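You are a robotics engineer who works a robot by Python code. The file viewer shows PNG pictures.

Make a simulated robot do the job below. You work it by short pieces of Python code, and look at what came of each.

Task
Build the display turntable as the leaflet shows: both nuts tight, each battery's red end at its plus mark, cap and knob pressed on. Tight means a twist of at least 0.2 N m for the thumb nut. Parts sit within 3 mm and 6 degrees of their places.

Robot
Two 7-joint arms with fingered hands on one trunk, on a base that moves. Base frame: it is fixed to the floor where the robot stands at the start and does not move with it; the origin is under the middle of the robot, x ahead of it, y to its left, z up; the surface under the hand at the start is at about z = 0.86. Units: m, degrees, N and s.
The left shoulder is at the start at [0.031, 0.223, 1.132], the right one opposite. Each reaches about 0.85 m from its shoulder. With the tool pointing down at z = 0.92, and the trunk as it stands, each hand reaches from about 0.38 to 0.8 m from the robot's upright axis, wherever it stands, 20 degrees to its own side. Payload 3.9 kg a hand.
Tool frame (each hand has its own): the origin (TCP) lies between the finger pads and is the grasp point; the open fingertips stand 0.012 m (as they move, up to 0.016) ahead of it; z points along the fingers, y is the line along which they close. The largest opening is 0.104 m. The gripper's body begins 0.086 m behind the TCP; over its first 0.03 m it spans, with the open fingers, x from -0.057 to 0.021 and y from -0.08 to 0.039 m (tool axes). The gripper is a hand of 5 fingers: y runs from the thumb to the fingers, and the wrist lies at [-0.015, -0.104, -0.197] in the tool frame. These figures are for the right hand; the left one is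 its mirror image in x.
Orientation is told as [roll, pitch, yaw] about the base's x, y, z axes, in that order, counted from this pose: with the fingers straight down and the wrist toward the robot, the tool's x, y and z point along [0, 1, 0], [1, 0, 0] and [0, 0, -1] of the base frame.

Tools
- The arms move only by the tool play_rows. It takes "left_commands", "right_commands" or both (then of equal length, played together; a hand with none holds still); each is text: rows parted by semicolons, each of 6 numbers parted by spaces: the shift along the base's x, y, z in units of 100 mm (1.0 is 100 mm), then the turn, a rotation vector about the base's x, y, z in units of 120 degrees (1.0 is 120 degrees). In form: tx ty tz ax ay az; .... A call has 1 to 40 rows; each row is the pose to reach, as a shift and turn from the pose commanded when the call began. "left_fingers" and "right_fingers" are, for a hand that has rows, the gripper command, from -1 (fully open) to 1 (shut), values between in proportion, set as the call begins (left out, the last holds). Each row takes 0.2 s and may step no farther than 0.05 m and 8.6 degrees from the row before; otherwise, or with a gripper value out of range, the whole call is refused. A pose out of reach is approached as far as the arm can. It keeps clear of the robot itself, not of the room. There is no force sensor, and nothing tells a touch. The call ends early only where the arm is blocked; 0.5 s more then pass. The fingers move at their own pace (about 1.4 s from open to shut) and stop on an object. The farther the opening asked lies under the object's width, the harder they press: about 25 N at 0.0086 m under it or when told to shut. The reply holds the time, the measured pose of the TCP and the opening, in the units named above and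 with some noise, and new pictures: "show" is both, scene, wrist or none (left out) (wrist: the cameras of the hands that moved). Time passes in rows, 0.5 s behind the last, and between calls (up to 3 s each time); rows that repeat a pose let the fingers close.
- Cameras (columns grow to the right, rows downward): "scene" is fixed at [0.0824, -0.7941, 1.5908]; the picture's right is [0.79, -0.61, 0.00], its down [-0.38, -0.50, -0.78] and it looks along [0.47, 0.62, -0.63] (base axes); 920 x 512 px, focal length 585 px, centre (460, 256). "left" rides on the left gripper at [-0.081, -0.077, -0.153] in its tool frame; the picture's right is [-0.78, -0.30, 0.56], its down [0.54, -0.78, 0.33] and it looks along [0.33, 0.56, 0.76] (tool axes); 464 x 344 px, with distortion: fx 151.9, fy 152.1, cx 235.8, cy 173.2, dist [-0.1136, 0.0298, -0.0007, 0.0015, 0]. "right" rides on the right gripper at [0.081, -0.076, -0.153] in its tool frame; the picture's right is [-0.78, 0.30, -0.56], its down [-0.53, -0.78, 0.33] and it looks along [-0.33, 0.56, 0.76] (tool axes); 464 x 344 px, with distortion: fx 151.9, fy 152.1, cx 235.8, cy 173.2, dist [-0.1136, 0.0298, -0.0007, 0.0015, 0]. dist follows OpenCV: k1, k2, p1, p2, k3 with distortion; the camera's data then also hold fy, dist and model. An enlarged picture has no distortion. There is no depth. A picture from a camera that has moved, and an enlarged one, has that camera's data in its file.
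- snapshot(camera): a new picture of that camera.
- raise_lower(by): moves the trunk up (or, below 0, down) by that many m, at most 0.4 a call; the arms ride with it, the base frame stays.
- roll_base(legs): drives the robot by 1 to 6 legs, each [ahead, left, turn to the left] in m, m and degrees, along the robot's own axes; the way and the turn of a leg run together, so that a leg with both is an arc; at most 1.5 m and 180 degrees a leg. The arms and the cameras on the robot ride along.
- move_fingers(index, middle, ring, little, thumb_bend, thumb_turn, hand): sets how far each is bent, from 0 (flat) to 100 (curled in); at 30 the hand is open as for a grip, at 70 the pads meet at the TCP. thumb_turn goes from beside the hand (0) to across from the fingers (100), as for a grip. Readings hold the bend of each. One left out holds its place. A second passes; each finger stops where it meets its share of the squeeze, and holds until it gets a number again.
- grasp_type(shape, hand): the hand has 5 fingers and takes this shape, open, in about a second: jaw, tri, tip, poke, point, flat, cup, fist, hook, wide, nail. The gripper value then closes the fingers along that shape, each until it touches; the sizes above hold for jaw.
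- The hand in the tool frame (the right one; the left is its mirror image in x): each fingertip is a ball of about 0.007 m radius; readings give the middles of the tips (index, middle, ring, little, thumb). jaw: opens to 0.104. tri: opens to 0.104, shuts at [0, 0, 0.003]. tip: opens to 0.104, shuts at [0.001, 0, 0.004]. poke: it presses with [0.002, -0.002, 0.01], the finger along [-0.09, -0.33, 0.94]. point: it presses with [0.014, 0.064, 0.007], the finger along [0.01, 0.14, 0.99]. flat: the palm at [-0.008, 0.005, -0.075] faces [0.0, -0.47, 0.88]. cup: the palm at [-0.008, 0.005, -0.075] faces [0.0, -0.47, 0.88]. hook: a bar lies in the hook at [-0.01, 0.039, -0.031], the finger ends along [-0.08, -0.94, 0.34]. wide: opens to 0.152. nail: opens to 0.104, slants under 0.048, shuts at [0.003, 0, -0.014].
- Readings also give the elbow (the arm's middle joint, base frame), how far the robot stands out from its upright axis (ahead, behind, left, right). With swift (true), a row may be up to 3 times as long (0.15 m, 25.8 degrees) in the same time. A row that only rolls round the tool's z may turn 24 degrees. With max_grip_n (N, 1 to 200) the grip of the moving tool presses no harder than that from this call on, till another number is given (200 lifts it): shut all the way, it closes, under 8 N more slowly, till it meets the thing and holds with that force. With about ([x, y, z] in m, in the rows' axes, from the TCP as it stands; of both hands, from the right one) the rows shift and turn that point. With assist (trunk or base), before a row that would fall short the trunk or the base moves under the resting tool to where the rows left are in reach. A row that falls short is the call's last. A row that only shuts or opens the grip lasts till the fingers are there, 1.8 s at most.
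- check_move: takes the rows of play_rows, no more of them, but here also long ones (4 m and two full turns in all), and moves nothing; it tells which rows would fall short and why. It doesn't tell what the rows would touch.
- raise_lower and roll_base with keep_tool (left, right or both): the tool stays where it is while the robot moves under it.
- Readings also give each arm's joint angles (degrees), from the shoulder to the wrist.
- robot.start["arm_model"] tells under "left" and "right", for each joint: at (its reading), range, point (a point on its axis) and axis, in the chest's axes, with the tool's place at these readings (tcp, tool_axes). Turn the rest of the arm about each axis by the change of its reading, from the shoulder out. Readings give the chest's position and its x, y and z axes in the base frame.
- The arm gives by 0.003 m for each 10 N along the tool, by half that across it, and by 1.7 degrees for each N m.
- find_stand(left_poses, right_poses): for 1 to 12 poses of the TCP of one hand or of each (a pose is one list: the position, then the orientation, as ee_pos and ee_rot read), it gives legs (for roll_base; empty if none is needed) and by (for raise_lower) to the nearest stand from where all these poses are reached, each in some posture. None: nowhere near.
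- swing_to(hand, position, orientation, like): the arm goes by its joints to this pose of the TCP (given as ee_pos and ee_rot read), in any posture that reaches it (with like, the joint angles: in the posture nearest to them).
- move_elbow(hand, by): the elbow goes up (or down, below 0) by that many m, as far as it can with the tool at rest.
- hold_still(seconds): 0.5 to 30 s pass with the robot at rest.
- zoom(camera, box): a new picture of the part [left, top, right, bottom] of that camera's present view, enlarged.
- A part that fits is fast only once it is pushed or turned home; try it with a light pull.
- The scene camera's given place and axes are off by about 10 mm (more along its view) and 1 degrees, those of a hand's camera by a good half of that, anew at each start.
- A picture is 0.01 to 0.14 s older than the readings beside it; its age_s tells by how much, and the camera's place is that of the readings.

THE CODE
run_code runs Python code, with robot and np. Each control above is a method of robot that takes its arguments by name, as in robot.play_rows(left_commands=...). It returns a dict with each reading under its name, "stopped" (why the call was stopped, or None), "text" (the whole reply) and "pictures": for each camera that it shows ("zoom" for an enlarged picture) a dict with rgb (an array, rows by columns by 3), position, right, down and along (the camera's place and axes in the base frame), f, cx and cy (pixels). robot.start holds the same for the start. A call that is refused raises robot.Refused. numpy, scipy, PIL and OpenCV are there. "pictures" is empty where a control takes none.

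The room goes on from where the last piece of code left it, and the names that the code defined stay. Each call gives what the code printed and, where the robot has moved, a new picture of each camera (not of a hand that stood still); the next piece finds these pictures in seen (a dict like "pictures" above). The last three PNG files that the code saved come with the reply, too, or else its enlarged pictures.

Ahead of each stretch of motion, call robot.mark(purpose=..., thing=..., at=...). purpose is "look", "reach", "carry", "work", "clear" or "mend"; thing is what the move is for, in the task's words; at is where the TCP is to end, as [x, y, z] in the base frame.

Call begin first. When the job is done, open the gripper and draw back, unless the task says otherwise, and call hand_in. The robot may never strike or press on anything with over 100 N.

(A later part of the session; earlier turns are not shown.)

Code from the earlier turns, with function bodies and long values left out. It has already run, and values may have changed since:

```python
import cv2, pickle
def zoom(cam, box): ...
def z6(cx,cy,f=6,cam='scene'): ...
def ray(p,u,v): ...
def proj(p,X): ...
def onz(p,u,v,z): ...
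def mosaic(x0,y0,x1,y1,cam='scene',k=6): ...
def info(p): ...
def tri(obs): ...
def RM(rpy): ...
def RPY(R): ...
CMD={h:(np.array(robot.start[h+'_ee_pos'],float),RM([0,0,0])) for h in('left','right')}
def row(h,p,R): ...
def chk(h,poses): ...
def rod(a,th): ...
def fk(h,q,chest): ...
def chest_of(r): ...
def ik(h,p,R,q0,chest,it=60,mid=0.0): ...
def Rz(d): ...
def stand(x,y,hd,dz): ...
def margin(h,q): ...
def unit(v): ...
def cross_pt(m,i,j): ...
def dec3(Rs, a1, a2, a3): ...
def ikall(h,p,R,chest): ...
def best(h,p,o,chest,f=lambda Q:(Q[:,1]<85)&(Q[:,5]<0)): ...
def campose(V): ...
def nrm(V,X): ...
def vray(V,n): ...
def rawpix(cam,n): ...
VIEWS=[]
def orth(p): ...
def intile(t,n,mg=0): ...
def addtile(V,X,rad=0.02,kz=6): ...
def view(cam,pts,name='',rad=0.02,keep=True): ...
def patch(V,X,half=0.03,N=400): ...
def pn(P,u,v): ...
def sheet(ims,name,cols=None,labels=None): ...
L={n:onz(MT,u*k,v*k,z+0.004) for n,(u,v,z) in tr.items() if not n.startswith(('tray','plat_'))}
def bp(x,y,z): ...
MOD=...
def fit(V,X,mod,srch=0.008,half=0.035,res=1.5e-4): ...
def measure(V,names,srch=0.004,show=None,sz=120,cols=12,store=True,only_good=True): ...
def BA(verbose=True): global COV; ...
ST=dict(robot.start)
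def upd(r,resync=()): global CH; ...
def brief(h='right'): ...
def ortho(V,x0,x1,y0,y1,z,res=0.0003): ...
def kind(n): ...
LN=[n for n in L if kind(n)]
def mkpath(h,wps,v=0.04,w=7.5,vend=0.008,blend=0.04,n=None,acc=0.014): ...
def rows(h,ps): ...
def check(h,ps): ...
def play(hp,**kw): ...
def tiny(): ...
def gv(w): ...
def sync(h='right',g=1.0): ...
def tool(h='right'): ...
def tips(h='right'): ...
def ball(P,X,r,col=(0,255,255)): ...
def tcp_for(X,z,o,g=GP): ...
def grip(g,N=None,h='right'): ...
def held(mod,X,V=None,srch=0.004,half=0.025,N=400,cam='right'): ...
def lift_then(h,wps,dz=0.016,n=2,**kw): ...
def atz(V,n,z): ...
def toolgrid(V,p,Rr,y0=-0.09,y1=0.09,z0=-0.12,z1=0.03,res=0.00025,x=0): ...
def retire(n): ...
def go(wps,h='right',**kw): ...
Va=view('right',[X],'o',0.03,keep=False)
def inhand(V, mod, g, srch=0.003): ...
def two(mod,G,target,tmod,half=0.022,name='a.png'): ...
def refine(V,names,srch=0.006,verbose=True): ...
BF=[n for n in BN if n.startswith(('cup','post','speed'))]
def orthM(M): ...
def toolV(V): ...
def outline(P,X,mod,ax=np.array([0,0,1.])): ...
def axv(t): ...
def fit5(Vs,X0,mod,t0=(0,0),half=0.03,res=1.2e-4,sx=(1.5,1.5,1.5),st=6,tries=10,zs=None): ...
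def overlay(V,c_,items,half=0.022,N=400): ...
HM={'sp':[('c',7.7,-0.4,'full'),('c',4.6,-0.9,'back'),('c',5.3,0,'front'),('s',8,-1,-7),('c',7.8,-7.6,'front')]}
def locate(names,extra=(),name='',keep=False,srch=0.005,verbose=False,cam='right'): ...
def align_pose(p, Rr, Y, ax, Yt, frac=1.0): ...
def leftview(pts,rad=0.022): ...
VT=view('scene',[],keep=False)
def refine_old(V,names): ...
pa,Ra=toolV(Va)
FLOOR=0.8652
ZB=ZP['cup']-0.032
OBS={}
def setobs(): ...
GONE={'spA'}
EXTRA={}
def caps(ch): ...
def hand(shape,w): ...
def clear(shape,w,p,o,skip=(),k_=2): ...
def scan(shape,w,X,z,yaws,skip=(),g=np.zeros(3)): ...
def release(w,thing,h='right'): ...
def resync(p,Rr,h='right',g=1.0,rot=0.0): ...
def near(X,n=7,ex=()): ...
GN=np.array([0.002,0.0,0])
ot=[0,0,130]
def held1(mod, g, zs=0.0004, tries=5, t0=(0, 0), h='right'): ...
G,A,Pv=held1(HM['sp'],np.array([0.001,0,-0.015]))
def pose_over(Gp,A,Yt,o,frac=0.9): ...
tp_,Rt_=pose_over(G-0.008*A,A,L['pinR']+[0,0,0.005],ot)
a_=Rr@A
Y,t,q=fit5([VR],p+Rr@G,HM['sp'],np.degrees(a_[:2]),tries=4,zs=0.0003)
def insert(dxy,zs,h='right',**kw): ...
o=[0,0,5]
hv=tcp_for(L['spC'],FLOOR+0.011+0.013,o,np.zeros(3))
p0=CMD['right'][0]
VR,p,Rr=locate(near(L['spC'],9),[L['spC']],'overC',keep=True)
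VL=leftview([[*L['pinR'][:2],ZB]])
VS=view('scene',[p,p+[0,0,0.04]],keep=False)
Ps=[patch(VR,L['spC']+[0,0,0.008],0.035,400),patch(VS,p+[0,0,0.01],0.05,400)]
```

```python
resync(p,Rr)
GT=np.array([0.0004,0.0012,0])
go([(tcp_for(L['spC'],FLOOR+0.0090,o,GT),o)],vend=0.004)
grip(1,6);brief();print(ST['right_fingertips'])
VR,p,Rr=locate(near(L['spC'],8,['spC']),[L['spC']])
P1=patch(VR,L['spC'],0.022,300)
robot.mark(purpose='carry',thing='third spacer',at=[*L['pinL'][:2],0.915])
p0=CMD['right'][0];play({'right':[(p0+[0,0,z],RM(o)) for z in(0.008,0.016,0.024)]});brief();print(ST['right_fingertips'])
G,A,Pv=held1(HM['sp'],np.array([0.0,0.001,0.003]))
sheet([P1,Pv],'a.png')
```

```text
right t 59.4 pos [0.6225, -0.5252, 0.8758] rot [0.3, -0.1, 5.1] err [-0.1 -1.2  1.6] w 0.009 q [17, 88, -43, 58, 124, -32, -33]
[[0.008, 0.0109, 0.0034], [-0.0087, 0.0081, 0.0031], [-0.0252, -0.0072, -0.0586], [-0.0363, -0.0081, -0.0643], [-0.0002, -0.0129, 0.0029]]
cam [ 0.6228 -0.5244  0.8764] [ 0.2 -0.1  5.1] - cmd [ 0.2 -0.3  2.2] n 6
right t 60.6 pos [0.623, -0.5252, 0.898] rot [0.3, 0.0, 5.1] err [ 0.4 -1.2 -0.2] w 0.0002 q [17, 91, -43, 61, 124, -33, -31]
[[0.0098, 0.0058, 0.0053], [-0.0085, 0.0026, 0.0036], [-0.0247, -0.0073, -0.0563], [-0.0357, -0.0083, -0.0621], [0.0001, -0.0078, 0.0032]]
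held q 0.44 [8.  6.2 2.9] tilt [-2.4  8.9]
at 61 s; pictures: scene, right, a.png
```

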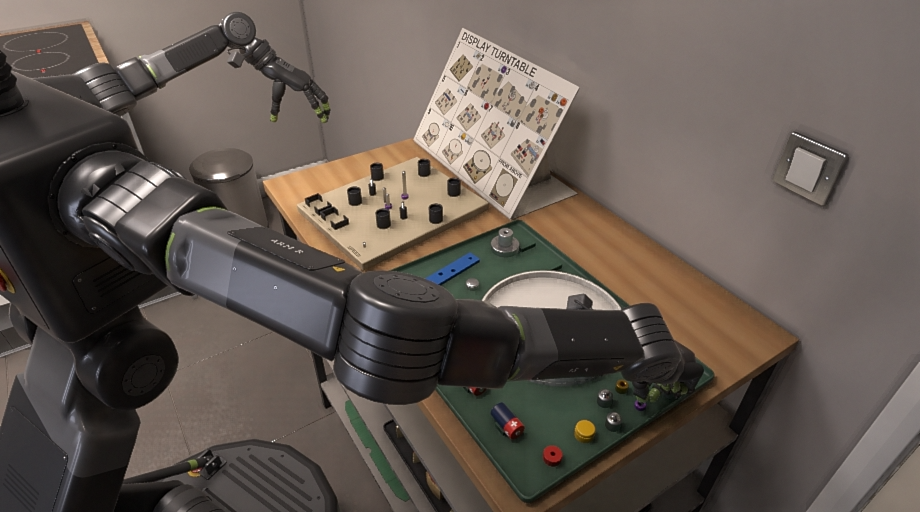

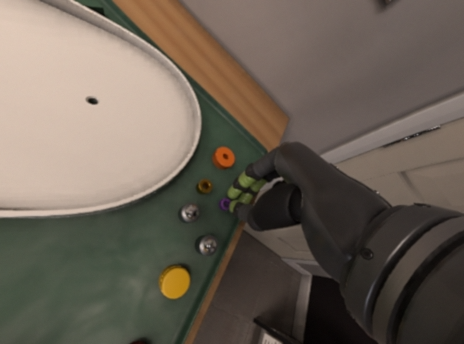

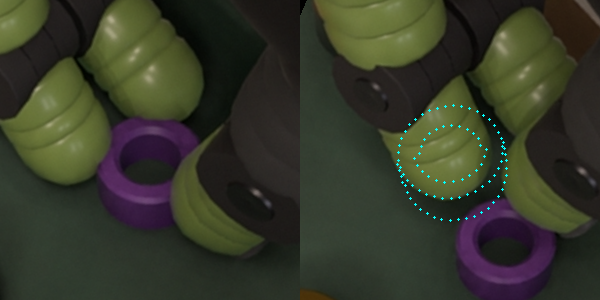

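```python
VR,p,Rr=locate(near(L['spC'],8,['spC']),[L['spC']])
f=fit(VR,L['spC'],MOD['sp'],0.005);Xn=atz(VR,f['n'],L['spC'][2]);print(f['q'],Xn-L['spC'])
retire('spC');L['spC']=Xn;setobs()
res=[]
for dx in np.arange(-0.03,0.031,0.005):
    for dy in np.arange(-0.0,0.026,0.004):
        X=L['spC']+[dx,dy,0]
        b_=max((clear('nail',0.023,tcp_for(X,FLOOR-0.0075,[0,0,y],GN),[0,0,y],['spC'],1)[0],y) for y in range(-70,41,5))
        res.append((b_[0][0],round(dx*1000),round(dy*1000),b_[1],b_[0][1]))
print([r_ for r_ in res if r_[1]==0])
print(sorted(res,reverse=True)[:12])
Ps=[patch(V,[0.62,-0.545,0.872],0.04,400) for V in(VT,)]
for V in(VR,): addtile(V,[0.58,-0.545,0.872],0.03);addtile(V,[0.60,-0.545,0.872],0.03);Ps.append(patch(V,[0.59,-0.545,0.872],0.04,400))
for P in Ps:
    for x,y,r_,z in OBS['rim']:
        u,v=proj(P,[x,y,z]);cv2.circle(P['rgb'],(int(u),int(v)),1,(0,255,255),-1)
sheet(Ps,'a.png')
```

```text
cam [ 0.6227 -0.5238  0.8982] [ 0.2 -0.1  5.1] - cmd [0.1 0.2 0. ] n 6
0.8452551324599011 [-0.00201271  0.00192354  0.        ]
[(-3.1, 0, 0, 15, 'rolE'), (-2.3, 0, 4, 20, 'rolE'), (-2.2, 0, 8, 30, 'rim'), (-1.2, 0, 12, -5, 'rolE'), (0.1, 0, 16, 35, 'orange'), (-0.3, 0, 20, 35, 'rolE'), (-1.2, 0, 24, 35, 'rolE')]
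[(1.7, -30, 8, -30, 'rolD'), (1.4, 5, 24, 40, 'orange'), (1.3, -30, 12, -20, 'rolE'), (1.0, -25, 8, -25, 'rolD'), (0.9, -30, 16, -10, 'rolE'), (0.6, -10, 24, -65, 'rolD'), (0.5, 5, 20, 40, 'orange'), (0.1, 0, 16, 35, 'orange'), (0.1, -20, 8, -20, 'rolE'), (0.1, -25, 12, -15, 'rolE'), (0.1, -30, 20, -5, 'rolD'), (-0.1, -5, 24, -55, 'rolD')]
at 61 s; pictures: a.png
```

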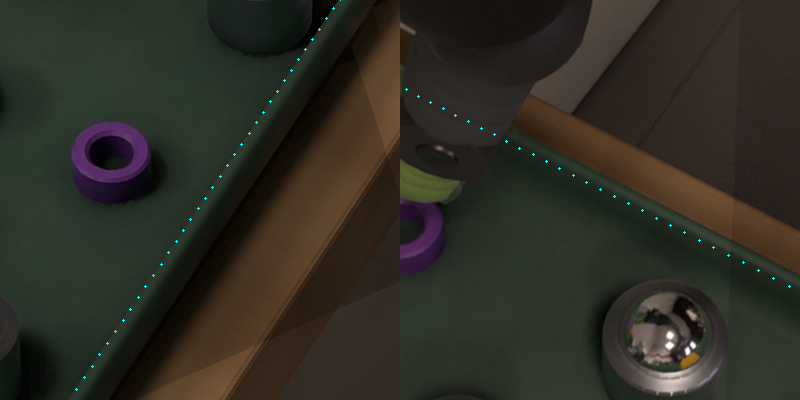

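```python
Vo=[V for V in VIEWS if V['name']=='overB'][0];po,Ro=toolV(Vo)
A1=toolgrid(Vo,po,Ro,-0.07,0.07,-0.06,0.01,0.0002,x=0.011)
A2=toolgrid(Va,pa,Ra,-0.07,0.07,-0.06,0.01,0.0002,x=0.009)
sheet([A1,A2],'a.png',1)
```

```text
at 61 s; pictures: a.png
```

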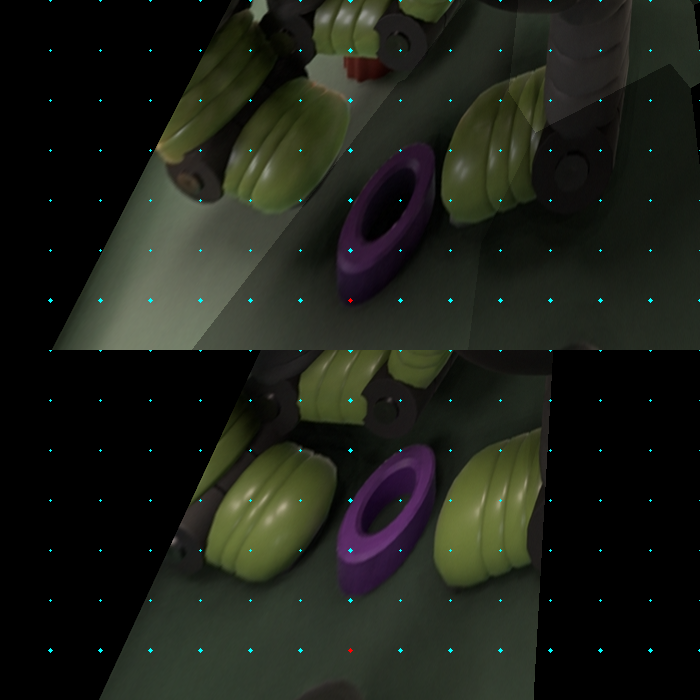

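```python
def hand(shape,w):
    e=w*500+7.2
    curl=[[(-9,-4,-47,6.5),(-10,5,-29,7),(-12,33,-30,7.5),(-14,25,-75,9)],[(-25,-7,-55,6.5),(-27,3,-35,7),(-29,30,-33,7.5),(-32,25,-75,9)],[(-36,-8,-62,6.5),(-40,0,-43,7),(-45,24,-42,7.5),(-48,20,-78,9)]]
    if shape=='nail':
        return caps([[(2,e+1,-13.5,6.5),(1,e+19,-15,7),(2,e+33,-37,7.5),(3,30,-80,9)],[(2,-e-1,-15.6,8),(2,-e-24,-23,8.5),(2,-e-27,-60,9.5)]]+curl)
    th=[(0,-e-1,3,8),(0,-e-10,-19,9),(0,-e-20,-60,11)]
    fi=lambda x:[(x,e,4,6.5),(x,e+8,-13,7),(x,e+20,-36,7.5),(x,30,-80,9)]
    if shape=='tip':return caps([fi(1),th]+curl)
    if shape=='tri':return caps([fi(9.3),fi(-8.6),th]+curl[1:])
scan('nail',0.023,L['spC'],FLOOR-0.0075,range(-30,41,5),['spC'],GN)
```

```text
-30 [(-3.7, 'rolD'), (-2.7, 'rim')] 51.0 | -25 [(-2.6, 'rolF'), (-0.3, 'rolD')] 49.9 | -20 [(-4.4, 'rolF'), (2.7, 'rolE')] 48.5 | -15 [(-6.6, 'rolF'), (-0.3, 'rolE')] 46.8 | -10 [(-6.8, 'rolF'), (-2.6, 'rolE')] 44.8 | -5 [(-5.2, 'rolF'), (-4.0, 'rolE')] 42.4 | 0 [(-4.3, 'rolE'), (-3.2, 'rolF')] 39.7 | 5 [(-3.4, 'rolE'), (-0.3, 'rolF')] 36.6 | 10 [(-1.5, 'rolE'), (2.1, 'rolF')] 33.1 | 15 [(1.2, 'rolE'), (2.3, 'rolF')] 29.2 | 20 [(0.1, 'rim'), (2.1, 'rolF')] 24.6 | 25 [(-2.0, 'rim'), (0.5, 'rolF')] 19.3 | 30 [(-3.5, 'rim'), (-1.1, 'rolF')] 12.9 | 35 [(-4.6, 'rim'), (-1.4, 'rolF')] 4.1 | 40 [(-5.6, 'rim'), (-0.3, 'rolF')] -99 |
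at 61 s; pictures: none, as the robot has not moved
```

```python
o=[0,0,17];GN2=np.array([0.002,-0.0005,0]);hv=tcp_for(L['spC'],FLOOR-0.006+0.018,o,GN2)
robot.mark(purpose='mend',thing='third spacer',at=[*hv[:2],FLOOR-0.008])
resync(p,Rr)
go([(np.r_[hv[:2],0.912],o)])
upd(robot.grasp_type(shape='nail',hand='right'))
grip(gv(0.022))
go([(hv,o)],vend=0.006);brief();print(ST['right_fingertips'])
VR,p,Rr=locate(near(L['spC'],8,['spC']),[L['spC']])
print('spC in tool',np.round(Rr.T@(L['spC']-p)*1000,1),clear('nail',0.022,tcp_for(L['spC'],FLOOR-0.0075,o,GN2),o,['spC'],3))
for dy in(-0.045,0.045):addtile(VR,p+Rr@[0,dy,-0.01],0.02)
sheet([patch(VR,L['spC']+[0,0,0.01],0.06,500)],'a.png')
```

```text
right t 66.6 pos [0.6232, -0.5226, 0.877] rot [0.0, -0.1, 16.9] err [ 0.4  0.8 -0.2] w 0.0228 q [19, 84, -40, 51, 130, -42, -52]
[[0.0023, 0.0184, -0.0143], [-0.0088, -0.0036, -0.0463], [-0.0249, -0.0076, -0.0553], [-0.0362, -0.0082, -0.0626], [0.0016, -0.0197, -0.0158]]
cam [ 0.6229 -0.5229  0.877 ] [ 0.1 -0.2 16.9] - cmd [ 0.1  0.5 -0.2] n 6
spC in tool [ 1.5 -0.7  4.1] [(2.0, 'rim'), (2.3, 'rolF'), (2.9, 'rolE')]
at 67 s; pictures: scene, right, a.png
```

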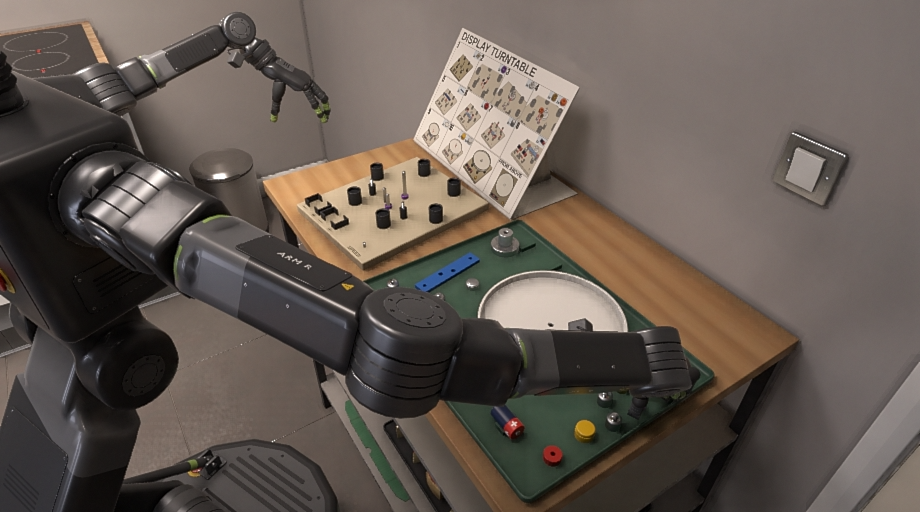

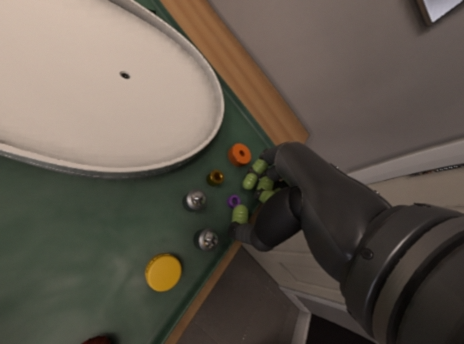

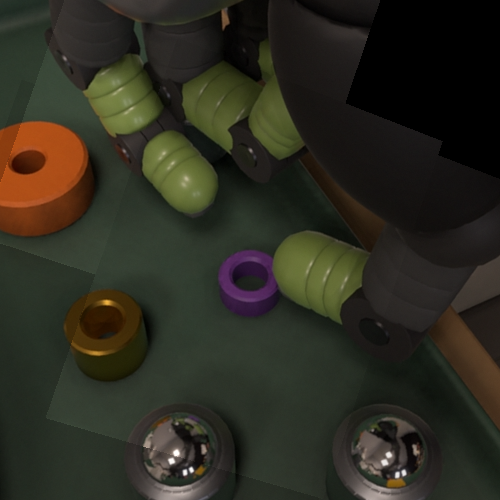

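```python
resync(p,Rr)
go([(tcp_for(L['spC'],FLOOR-0.0085,o,GN2),o)],vend=0.005)
grip(1,5);brief()
retire('spC');GONE.add('spC');setobs()
scan('nail',0.024,L['pinL'],L['pinL'][2]-0.0175,[105,110,115,120,125,130],['pinL'],GN)
ot=[0,0,121]
robot.mark(purpose='carry',thing='third spacer',at=tcp_for(L['pinL'],0.90,ot,GN).tolist())
p0=CMD['right'][0];play({'right':[(p0+[0,0,z],RM(o)) for z in(0.008,0.016,0.028)]});brief()
assert ST['right_gripper_width']>0.006
G,A,Pv=held1(HM['sp'],np.array([0.002,0,-0.0148]))
tp_,Rt_=pose_over(G-0.008*A,A,L['pinL']+[0,0,0.006],ot,0.7);print(RPY(Rt_),clear('nail',0.011,tp_,Rt_),clear('nail',0.024,tp_-[0,0,0.017],Rt_,['pinL']))
go([(np.r_[p0[:2]+[-0.005,0.03],0.95],[0,0,20]),([0.58,-0.15,0.975],[0,0,75]),(np.r_[tp_[:2],0.97],Rt_),(tp_,Rt_)],vend=0.005,blend=0.025);brief()
VR,p,Rr=locate(BF,[tp_+Rt_@G])
a_=Rr@A;Y,t,q=fit5([VR],p+Rr@G,HM['sp'],np.degrees(a_[:2]),tries=4,zs=0.0003);print(q,'tilt',t,'tool',Rr.T@(Y-p),'bottom-pin',(Y-0.008*axv(t)-L['pinL'])*1000)
VS=view('scene',[L['rolF'],L['rolE']],keep=False)
for n in('rolF','rolE','rolD','orange','brass'):
    addtile(VS,L[n]);f=fit(VS,L[n],MOD[kind(n)],0.004);print(n,round(f['q'],2),np.round(f['s'],1),end=';')
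sheet([Pv,overlay(VR,Y-[0,0,0.007],[(Y,HM['sp'],t),(L['pinL'],MOD['pin'],(0,0))],N=300)],'a.png')
```

```text
right t 68.9 pos [0.6233, -0.5237, 0.857] rot [0.0, -0.2, 16.9] err [ 0.5 -0.3  0.3] w 0.0115 q [19, 81, -39, 48, 130, -42, -54]
105 [(-6.0, 'studL'), (1.3, 'pinR')] 39.9 | 110 [(-2.7, 'studL'), (1.5, 'postL')] 36.1 | 115 [(0.9, 'studL'), (2.1, 'postL')] 32.0 | 120 [(2.2, 'studL'), (3.7, 'postL')] 27.5 | 125 [(2.2, 'studL'), (6.0, 'postL')] 22.7 | 130 [(3.0, 'studL'), (7.4, 'cupNL')] 17.3 | 
right t 70.0 pos [0.623, -0.5243, 0.8859] rot [0.0, -0.2, 16.9] err [ 0.2 -0.9  1.2] w 0.0104 q [19, 85, -39, 52, 130, -43, -52]
held q 0.67 [  2.5  -0.  -14.7] tilt [0.8 2.7]
[  1.68170526  -1.15615449 120.98303089] [(9.5, 'pinL'), (10.7, 'studL')] [(2.2, 'studL'), (4.3, 'postL')]
right t 75.9 pos [0.5866, 0.1539, 0.9174] rot [1.5, -1.4, 121.0] err [ 0.  -0.7  0.4] w 0.0109 q [66, 13, -48, 46, 86, -89, -77]
cam [0.5852 0.1545 0.9175] [  1.5  -1.3 121.1] - cmd [-1.3 -0.2  0.4] n 5
0.6336770505554067 tilt [-1.52157002 -0.59286265] tool [ 0.00276436 -0.00102493 -0.01479035] bottom-pin [-1.00382234 -1.14209541  6.52549593]
rolF 0.69 [ 1.1 -1.4];rolE 0.7 [-0.1 -0.3];rolD 0.69 [-0.2 -0.3];orange 0.98 [0.  0.1];brass 0.93 [ 0.1 -0. ];
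at 76 s; pictures: scene, right, a.png
```

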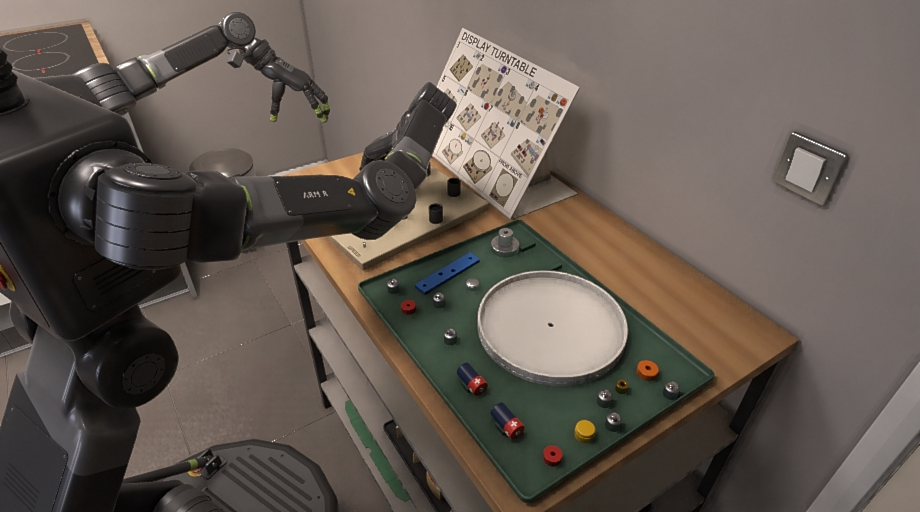

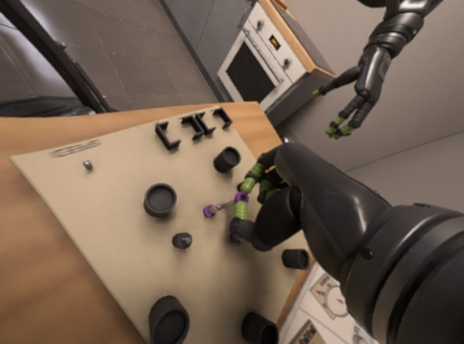

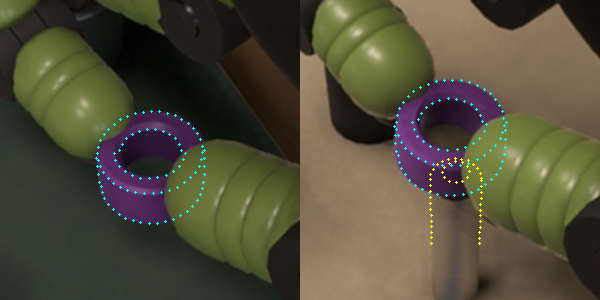

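```python
f=fit(VS,L['rolF'],MOD['rol'],0.004);Xn=atz(VS,f['n'],L['rolF'][2]);retire('rolF');L['rolF']=Xn;LN.append('rolF');setobs()
resync(p,Rr)
insert(L['pinL']-(Y-0.005*axv(t)),[2,5,9,13,17.5]);brief()
VR,p,Rr=locate(BF,[Y-[0,0,0.017]])
sheet([overlay(VR,Y-[0,0,0.017],[(L['pinL'],MOD['pin'],(0,0))],N=300)],'a.png')
W=L['wheel_top']
scan('tri',0.046,W,W[2]-0.008,[0,20,35,50,70],['wheel_top'])
scan('tri',0.04,L['pin'],ZB+0.008+0.041-0.008,[0,20,35,50,70,90],['pin'])
```

```text
right t 77.3 pos [0.5866, 0.156, 0.9] rot [1.6, -1.4, 121.0] err [0.3 0.4 0. ] w 0.0109 q [66, 12, -48, 43, 86, -88, -80]
cam [0.5868 0.1551 0.9   ] [  1.6  -1.5 121.1] - cmd [ 0.5 -0.5  0.1] n 4
0 [(31.6, 'bar'), (36.1, 'rim')] 57.5 | 20 [(27.8, 'rim'), (35.7, 'bar')] 61.2 | 35 [(23.3, 'rim'), (41.4, 'bar')] 56.3 | 50 [(20.5, 'rim'), (48.4, 'bar')] 49.0 | 70 [(19.2, 'rim'), (58.5, 'bar')] 35.5 | 
0 [(7.5, 'pinL'), (12.5, 'pinR')] 42.5 | 20 [(11.1, 'pinR'), (15.7, 'pinL')] 51.9 | 35 [(14.9, 'pinR'), (22.9, 'pinL')] 54.8 | 50 [(21.3, 'pinR'), (30.2, 'pinL')] 56.1 | 70 [(30.9, 'pinR'), (32.8, 'studR')] 52.0 | 90 [(26.2, 'pinL'), (36.6, 'postL')] 39.7 |
at 77 s; pictures: scene, right, a.png
```

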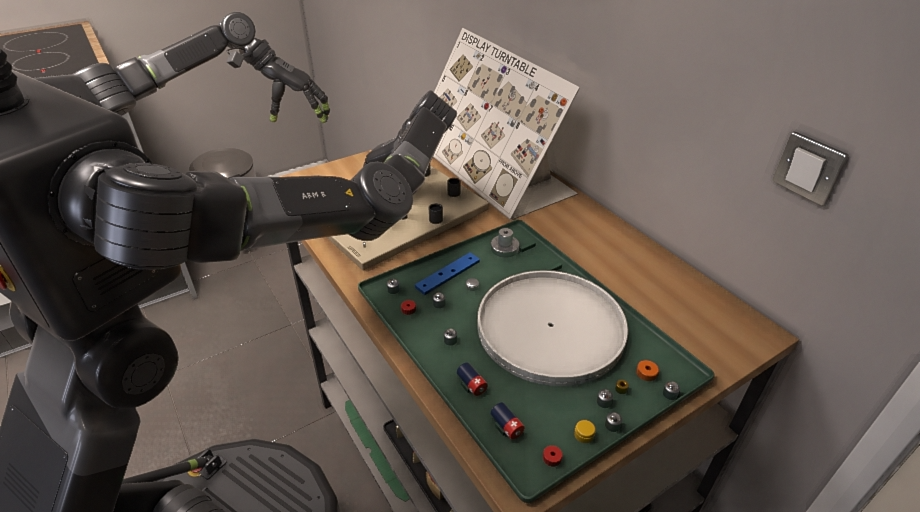

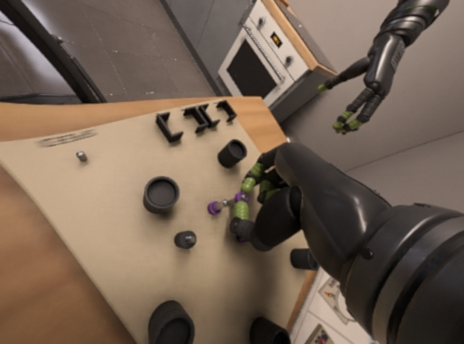

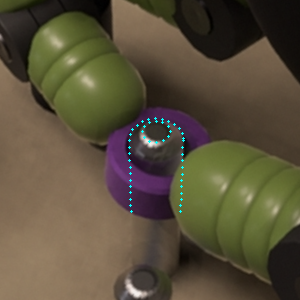

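```python
release(0.022,'third spacer')
o=[0,0,42];W=L['wheel_top'];zg=W[2]-0.0095
robot.mark(purpose='reach',thing='big wheel',at=[*W[:2],zg])
p0=CMD['right'][0]
go([(p0+[0,0,0.075],[0,0,119]),([0.69,-0.08,0.975],[0,0,48]),(np.r_[W[:2],0.935],o)],vend=0.008,blend=0.03);brief()
upd(robot.grasp_type(shape='tri',hand='right'))
VR,p,Rr=locate(near(W,9),[W],'overW',keep=True);print(list(VR['obs']),np.round(Rr.T@(W-p)*1000,1))
resync(p,Rr)
VL=leftview([[*L['pinL'][:2],ZB]]);P0=patch(VL,np.r_[0.595,0.145,ZB+0.012],0.04,400)
GT=np.array([0.0004,0.001,0])
go([(tcp_for(W,zg,o,GT),o)],v=0.01,vend=0.006,right_fingers=gv(0.042))
grip(1,18);brief();print(ST['right_fingertips'])
retire('wheel_top');GONE.add('wheel_top');setobs()
robot.mark(purpose='carry',thing='big wheel',at=[*L['pin'][:2],0.923])
p0=CMD['right'][0];play({'right':[(p0+[0,0,z],RM(o)) for z in(0.006,0.016,0.03)]});brief()
HM['wheel']=[('c',13.8,-0.3,'full'),('c',4.6,-0.9,'back'),('c',5.3,0,'full'),('s',14,-1,-24),('c',27.8,-27.3,'full'),('s',28,-28,-40),('c',27.8,-40.6,'front')]
def held1(mod,g,zs=0.0004,tries=5,t0=(0,0),h='right',half=0.03,show=0.022,st=6):
    V=view(h,[],keep=False);p,Rr=toolV(V);X=p+Rr@g;addtile(V,X,half*0.8)
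    if half>0.035:addtile(V,X-[0,0,0.03],0.035,4)
    Y,t,q=fit5([V],X,mod,t0,zs=zs,tries=tries,half=half,st=st);G=Rr.T@(Y-p);A=Rr.T@axv(t)
    print('held q %.2f'%q,np.round(G*1000,1),'tilt',np.round(t,1));return G,A,overlay(V,Y,[(Y,mod,t)],half=show,N=400)
G,A,Pv=held1(HM['wheel'],np.array([0.0004,0.001,-0.0095]),half=0.06,show=0.05,st=3,tries=3)
sheet([P0,Pv],'a.png')
```

```text
right t 83.5 pos [0.705, -0.108, 0.9361] rot [-0.2, 0.0, 42.0] err [1.  0.4 1.1] w 0.0221 q [51, 50, -38, 76, 68, -64, -11]
cam [ 0.7041 -0.109   0.9357] [-0.1  0.  42. ] - cmd [ 0.1 -0.5  0.7] n 8
['wheel_top', 'bar_h4', 'bar_h3', 'cap', 'bar_h2', 'cupR', 'bar_h1', 'cupFR'] [ 0.5  0.3 29.8]
right t 87.7 pos [0.705, -0.1099, 0.8959] rot [-0.2, -0.1, 42.0] err [ 1.5 -0.5 -0.6] w 0.0201 q [47, 49, -39, 74, 67, -60, -13]
[[0.0089, 0.0162, 0.0037], [-0.0091, 0.0141, 0.0041], [-0.0249, -0.0066, -0.0598], [-0.0352, -0.0082, -0.0661], [0.0, -0.0189, 0.0027]]
right t 89.6 pos [0.7036, -0.1091, 0.9255] rot [-0.2, 0.0, 42.0] err [ 0.1  0.3 -1. ] w 0.0184 q [50, 50, -38, 76, 68, -63, -11]
held q 0.62 [  1.2   0.  -10.4] tilt [ 0.  -0.1]
at 90 s; pictures: scene, right, a.png
```

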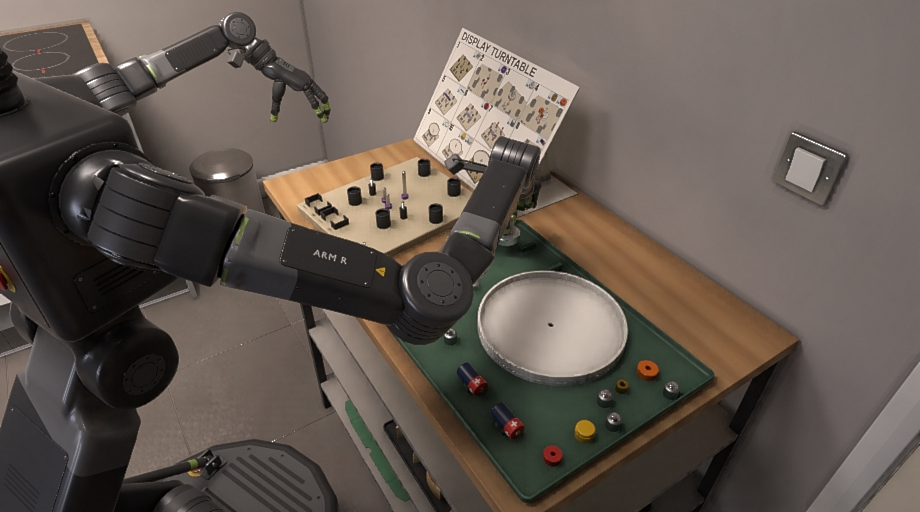

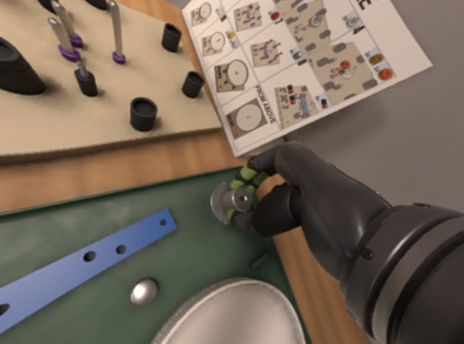

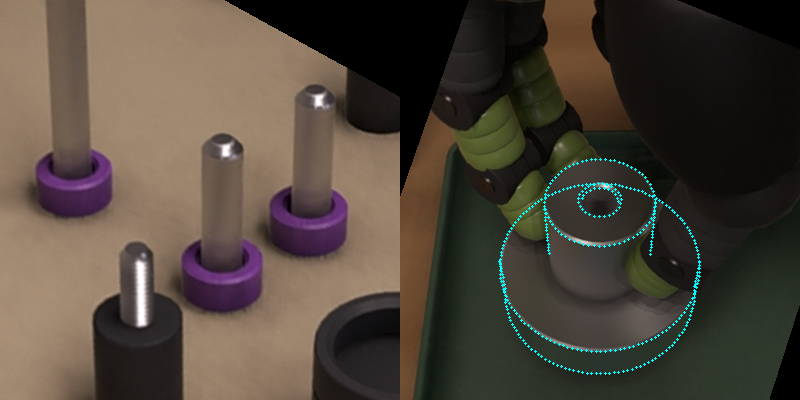

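```python
tp_,Rt_=pose_over(G-0.041*A,A,L['pin']+[0,0,0.005],[0,0,40],0.0)
go([([0.69,-0.08,0.985],o),(np.r_[tp_[:2],1.005],Rt_),(tp_,Rt_)],vend=0.005,blend=0.025);brief()
VR,p,Rr=locate(BF,[tp_+Rt_@G,tp_+Rt_@G-[0,0,0.03]])
Y=p+Rr@G;VL=leftview([Y-[0,0,0.035],Y-[0,0,0.015],L['pin']],0.035)
Y,t,q=fit5([VR,VL],Y,HM['wheel'],(0,0),tries=3,half=0.06,st=2);print(q,'tilt',t,'tool',Rr.T@(Y-p),'bottom-pin',(Y-0.041*axv(t)-L['pin'])*1000)
sheet([overlay(V,Y-[0,0,0.03],[(Y,HM['wheel'],t),(L['pin'],MOD['pin'],(0,0))],half=0.045,N=400) for V in(VR,VL)],'a.png')
```

```text
right t 93.2 pos [0.6316, 0.1397, 0.9833] rot [0.0, -0.2, 39.9] err [ 2.9 -0.2 -2.1] w 0.0183 q [62, 25, -50, 85, 44, -77, 23]
cam [0.6296 0.1399 0.9842] [-0.  -0.2 39.9] - cmd [ 0.9  0.  -1.1] n 7
0.5451509855848788 tilt [ 1.41390032 -0.23233271] tool [ 0.00010783  0.00066978 -0.00919291] bottom-pin [ 1.06967154 -0.32718656  2.64702422]
at 93 s; pictures: scene, right, a.png
```

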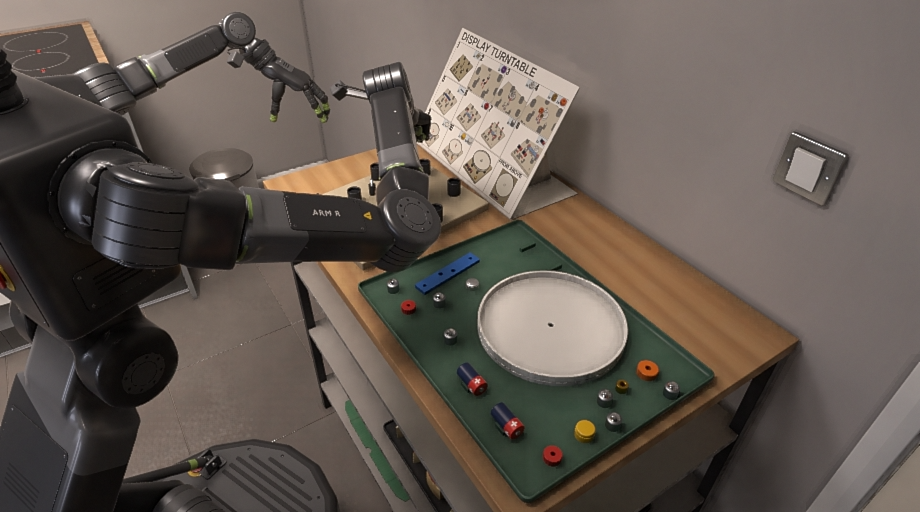

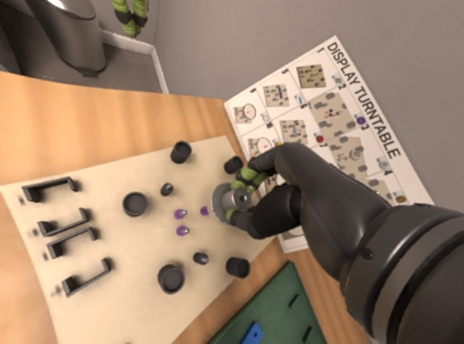

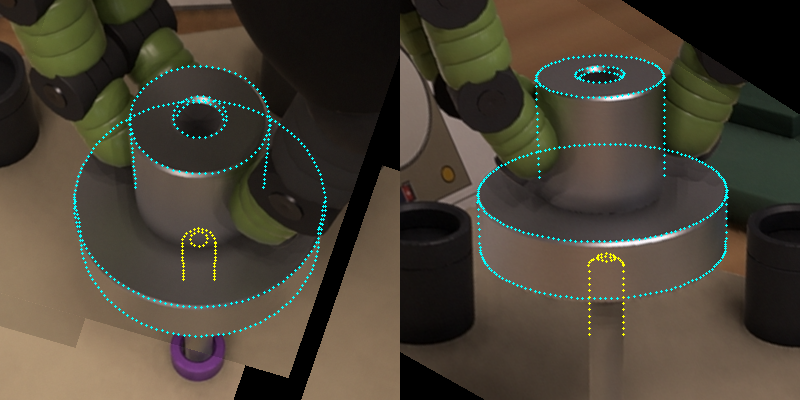

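```python
def settle_to(p,Rr,Yb,ax,target,zs,frac=1.0,h='right',**kw):
    # p,Rr: measured tool pose; Yb: the held part's foot; go down by zs (mm) on the target's axis
    Rerr=Rr@CMD[h][1].T;resync(p,Rr,h)
    pn_,Rn=align_pose(p,Rr,Yb,ax,np.r_[target[:2],Yb[2]],frac)
    return play({h:[(pn_-[0,0,z/1000],Rerr.T@Rn) for z in zs]},**kw)
settle_to(p,Rr,Y-0.041*axv(t),axv(t),L['pin'],[0.5,2,5,9,15,24,34,44,52,57,60,61.5],0.8);brief()
VR,p,Rr=locate(BF,[Y-[0,0,0.06]])
VL=leftview([Y-[0,0,0.08]],0.035)
sheet([patch(V,Y-[0,0,0.08],0.045,400) for V in(VR,VL)],'a.png')
```

```text
right t 95.9 pos [0.6284, 0.1399, 0.9227] rot [-1.0, -0.8, 39.9] err [ 0.5 -0.4 -0. ] w 0.0184 q [57, 26, -53, 84, 40, -70, 24]
cam [0.6274 0.1404 0.9231] [-0.9 -0.7 39.9] - cmd [-0.5  0.1  0.3] n 6
at 96 s; pictures: scene, right, a.png
```

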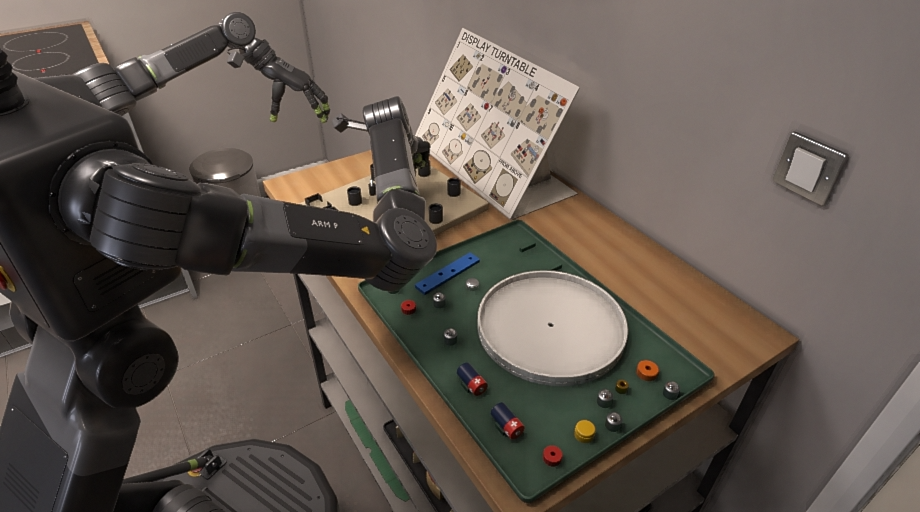

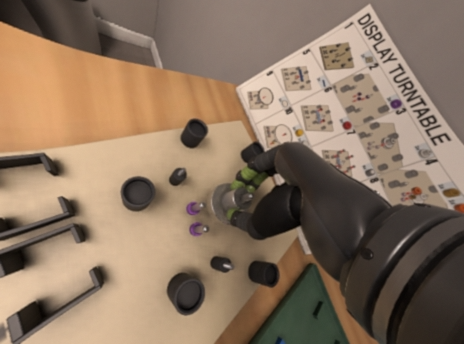

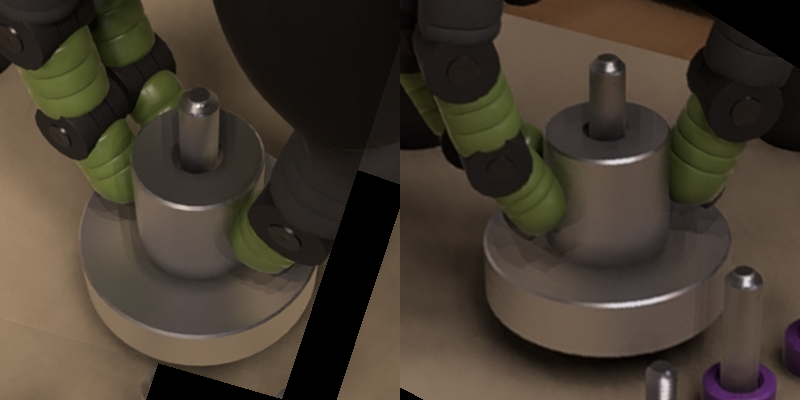

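```python
EXTRA['wheelB']=[(*L['pin'][:2],.028,ZB+0.022),(*L['pin'][:2],.014,ZB+0.049)];setobs()
print('brass pick');scan('tri',0.028,L['brass'],FLOOR+0.0115,[-45,-30,-15,0,15,30],['brass'],GT)
print('orange pick');scan('tri',0.044,L['orange'],FLOOR+0.0115,[-45,-30,-15,0,15,30],['orange'],GT)
for dz in(0.024,0.010):
    print('brass place',dz);scan('tri',0.022,L['pinR'],ZB+dz+0.0115,[-30,-20,-10,0,10,120,130,140],['pinR'],GT)
    print('orange place',dz);scan('tri',0.038,L['pinL'],ZB+dz+0.0115,[-45,-30,-15,0,15,30,45,60,100,120,135],['pinL'],GT)
```

```text
brass pick
-45 [(7.4, 'platter'), (8.4, 'rolD')] 59.8 | -30 [(1.5, 'rolD'), (8.7, 'orange')] 55.6 | -15 [(-4.4, 'rolD'), (8.4, 'orange')] 56.0 | 0 [(-7.2, 'rolD'), (10.0, 'orange')] 50.2 | 15 [(-4.7, 'rolD'), (8.1, 'orange')] 41.9 | 30 [(1.1, 'rolD'), (6.9, 'platter')] 30.5 | 
orange pick
-45 [(4.3, 'platter'), (9.1, 'rolF')] 43.1 | -30 [(11.0, 'platter'), (13.4, 'brass')] 42.9 | -15 [(7.2, 'brass'), (17.5, 'rolF')] 39.4 | 0 [(5.5, 'brass'), (19.5, 'rolF')] 32.3 | 15 [(9.3, 'brass'), (21.9, 'rolF')] 20.6 | 30 [(16.6, 'brass'), (20.8, 'rolF')] -99 | 
brass place 0.024
-30 [(4.3, 'wheelB'), (15.2, 'pin')] 28.7 | -20 [(3.9, 'wheelB'), (9.4, 'pin')] 31.9 | -10 [(2.5, 'wheelB'), (4.7, 'pin')] 35.4 | 0 [(2.4, 'wheelB'), (2.7, 'pin')] 39.3 | 10 [(4.0, 'wheelB'), (4.6, 'pin')] 43.5 | 120 [(-1.1, 'pinL'), (9.8, 'pin')] 38.0 | 130 [(2.1, 'pinL'), (12.6, 'wheelB')] 30.2 | 140 [(5.4, 'pinL'), (9.7, 'wheelB')] 21.5 | 
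orange place 0.024
-45 [(-7.1, 'wheelB'), (1.4, 'pin')] 26.3 | -30 [(-9.1, 'wheelB'), (-7.9, 'pin')] 29.3 | -15 [(-7.0, 'wheelB'), (-3.1, 'pin')] 33.9 | 0 [(-9.2, 'wheelB'), (-7.5, 'pin')] 39.8 | 15 [(-6.1, 'wheelB'), (-0.2, 'pin')] 45.2 | 30 [(-6.0, 'pin'), (2.3, 'wheelB')] 51.6 | 45 [(-0.8, 'pin'), (1.3, 'pinR')] 53.4 | 60 [(-5.3, 'pinR'), (3.6, 'pin')] 57.4 | 100 [(0.8, 'pinR'), (6.0, 'studL')] 46.1 | 120 [(2.8, 'studL'), (2.9, 'wheelB')] 30.8 | 135 [(-1.3, 'wheelB'), (6.9, 'postL')] 15.8 | 
brass place 0.01
-30 [(-2.6, 'wheelB'), (9.4, 'studR')] 29.4 | -20 [(-3.8, 'wheelB'), (8.8, 'pin')] 32.6 | -10 [(-4.1, 'wheelB'), (3.8, 'pin')] 35.9 | 0 [(-3.8, 'wheelB'), (1.6, 'pin')] 39.5 | 10 [(-2.6, 'wheelB'), (3.7, 'pin')] 43.7 | 120 [(-1.1, 'pinL'), (4.5, 'pin')] 36.8 | 130 [(2.1, 'pinL'), (9.4, 'wheelB')] 28.9 | 140 [(5.4, 'pinL'), (5.6, 'wheelB')] 19.9 | 
orange place 0.01
-45 [(-11.0, 'wheelB'), (1.1, 'pin')] 26.2 | -30 [(-13.2, 'wheelB'), (-9.6, 'pin')] 30.0 | -15 [(-11.0, 'wheelB'), (-3.4, 'pin')] 34.0 | 0 [(-13.1, 'wheelB'), (-8.3, 'pin')] 40.2 | 15 [(-11.0, 'wheelB'), (-0.4, 'pin')] 45.6 | 30 [(-10.6, 'wheelB'), (-8.2, 'pin')] 52.4 | 45 [(-5.1, 'pin'), (-4.2, 'wheelB')] 54.2 | 60 [(-9.0, 'pin'), (-5.3, 'pinR')] 57.0 | 100 [(0.8, 'pinR'), (1.2, 'studL')] 45.1 | 120 [(-5.5, 'wheelB'), (-2.2, 'studL')] 29.5 | 135 [(-11.5, 'wheelB'), (2.9, 'postL')] 13.9 |
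at 96 s; pictures: none, as the robot has not moved
```

```python
def approach(n,o,zg,g,w,via,thing,hover=0.02,nl=9,v=0.04,pts=None):
    X=L[n];hv=tcp_for(X,zg+hover,o,g)
    robot.mark(purpose='reach',thing=thing,at=[*hv[:2],zg])
    ps=mkpath('right',via+[(np.r_[hv[:2],max(hv[2]+0.035,0.94)],o),(hv,o)],vend=0.007,blend=0.03,v=v)
    go(None,ps=ps,**({'right_fingers':gv(w)} if w else {}))
    V,p,Rr=locate(pts or near(X,nl),[X],'over'+n);resync(p,Rr)
    print(n,'in tool',np.round(Rr.T@(X-p)*1000,1),'seen',n in V['obs'],'w',ST['right_gripper_width'],'q',ST['right_joint angles']);return V
def take(n,o,zg,g,N,thing,at,lift=(0.008,0.018,0.03)):
    go([(tcp_for(L[n],zg,o,g),o)],vend=0.005)
    grip(1,N);w1=ST['right_gripper_width']
    retire(n);GONE.add(n);setobs()
    robot.mark(purpose='carry',thing=thing,at=[float(x) for x in at])
    p0=CMD['right'][0];play({'right':[(p0+[0,0,z],RM(o)) for z in lift]});print('width',w1,'->',ST['right_gripper_width'])
resync(p,Rr)
release(0.040,'big wheel')
o=[0,0,-42];p0=CMD['right'][0]
robot.mark(purpose='reach',thing='brass wheel',at=[*L['brass'][:2],FLOOR+0.011])
V=approach('brass',o,FLOOR+0.011,GT,None,[(p0+[0,0,0.065],[0,0,38]),([0.63,-0.2,0.98],[0,0,0])],'brass wheel',hover=0.03)
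print(clear('tri',0.03,tcp_for(L['brass'],FLOOR+0.011,o,GT),o,['brass']))
go([(tcp_for(L['brass'],FLOOR+0.0107,o,GT),o)],v=0.01,vend=0.005,right_fingers=gv(0.028))
grip(1,10);w1=ST['right_gripper_width'];retire('brass');GONE.add('brass');setobs()
robot.mark(purpose='carry',thing='brass wheel',at=[*L['pinR'][:2],0.918])
p0=CMD['right'][0];play({'right':[(p0+[0,0,z],RM(o)) for z in(0.008,0.018,0.03)]});print('width',w1,'->',ST['right_gripper_width'])
HM['brass']=[('c',8.7,-0.4,'full'),('c',4.6,-0.9,'back'),('c',5.3,0,'front'),('s',9,-1,-12),('c',8.8,-13.2,'front')]
G,A,Pv=held1(HM['brass'],np.array([0.0004,0.001,-0.0025]))
sheet([Pv],'a.png')
```

```text
cam [ 0.6245 -0.4835  0.9065] [ -0.1  -0.1 -42. ] - cmd [ 1.8 -0.3  0.3] n 5
brass in tool [-0.5 -0.6 27.8] seen True w 0.04 q [18.7, 89.2, -37.3, 82.5, 54.0, -53.8, 73.1]
[(6.9, 'rolD'), (8.1, 'platter')]
width 0.0124 -> 0.0072
held q 0.73 [ 0.3  0.5 -1.8] tilt [ 2.4 -0.9]
at 106 s; pictures: scene, right, a.png
```

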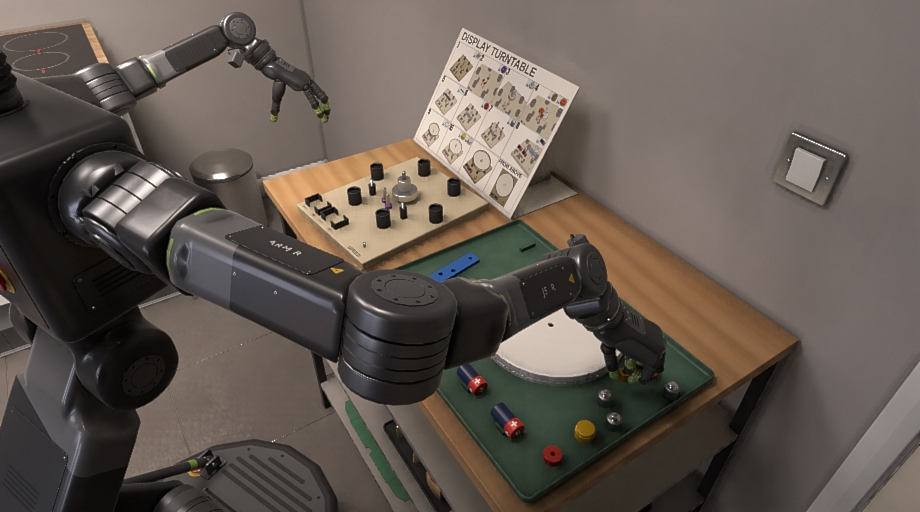

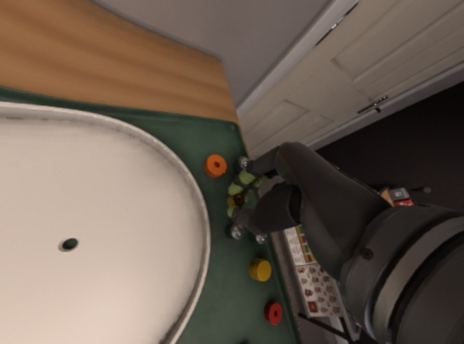

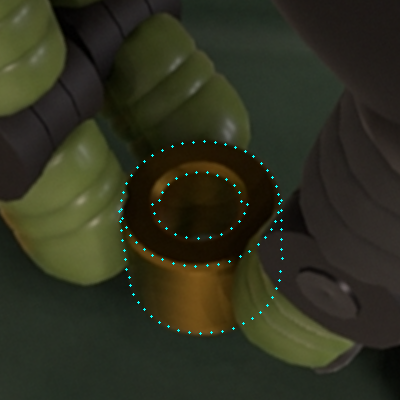

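```python
def carry(mod,G,A,hgt,target,ot,via,gap=0.005,frac=0.8,ztop=0.975,useL=True,tmod=None,half=0.03,show=0.025,names=None,st=4):
    tp_,Rt_=pose_over(G-hgt*A,A,target+[0,0,gap],ot,frac)
    go(via+[(np.r_[tp_[:2],max(ztop,tp_[2]+0.025)],Rt_),(tp_,Rt_)],vend=0.005,blend=0.025);brief()
    return over(mod,G,A,hgt,target,useL,tmod,half,show,names,st)
def over(mod,G,A,hgt,target,useL=True,tmod=None,half=0.03,show=0.025,names=None,st=4):
    p,Rr=CMD['right'];VR,p,Rr=locate(names or BF,[p+Rr@G,target]);a_=Rr@A;X=p+Rr@G
    VL=leftview([X,target],0.025)
    Y,t,q=fit5([VR],X,mod,np.degrees(a_[:2]),tries=4,zs=0.0003,half=half,st=st)
    print('R  q %.2f'%q,'tilt',np.round(t,1),'tool',np.round(Rr.T@(Y-p)*1000,1),'foot-target',np.round((Y-hgt*axv(t)-target)*1000,1))
    if useL:
        Y,t,q=fit5([VR,VL],Y,mod,t,tries=3,zs=0.001,half=half,st=2,sx=(.7,.7,.7))
        print('RL q %.2f'%q,'tilt',np.round(t,1),'tool',np.round(Rr.T@(Y-p)*1000,1),'foot-target',np.round((Y-hgt*axv(t)-target)*1000,1))
    sheet([overlay(V,Y-[0,0,hgt*0.7],[(Y,mod,t),(target,tmod or MOD['pin'],(0,0))],half=show,N=350) for V in(VR,VL)],'a.png')
    return p,Rr,Y,t
p0=CMD['right'][0]
p,Rr,Y,t=carry(HM['brass'],G,A,0.0135,L['pinR'],[0,0,-25],[(np.r_[p0[:2]+[-0.005,0.03],0.955],[0,0,-40])])
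```

```text
right t 111.8 pos [0.577, 0.1287, 0.9336] rot [0.5, -2.1, -24.9] err [-0.6 -0.1 -0.8] w 0.0083 q [63, 16, -67, 88, 22, -110, 97]
cam [0.5763 0.1297 0.9338] [  0.5  -2.  -24.8] - cmd [-1.3  1.  -0.7] n 6
R  q 0.64 tilt [-0.5 -0.9] tool [ 0.3  0.7 -1.7] foot-target [-0.9  1.2  4.2]
RL q 0.56 tilt [-1.2  1.4] tool [ 0.2  0.9 -1.5] foot-target [-0.6  0.4  4. ]
at 112 s; pictures: scene, right, a.png
```

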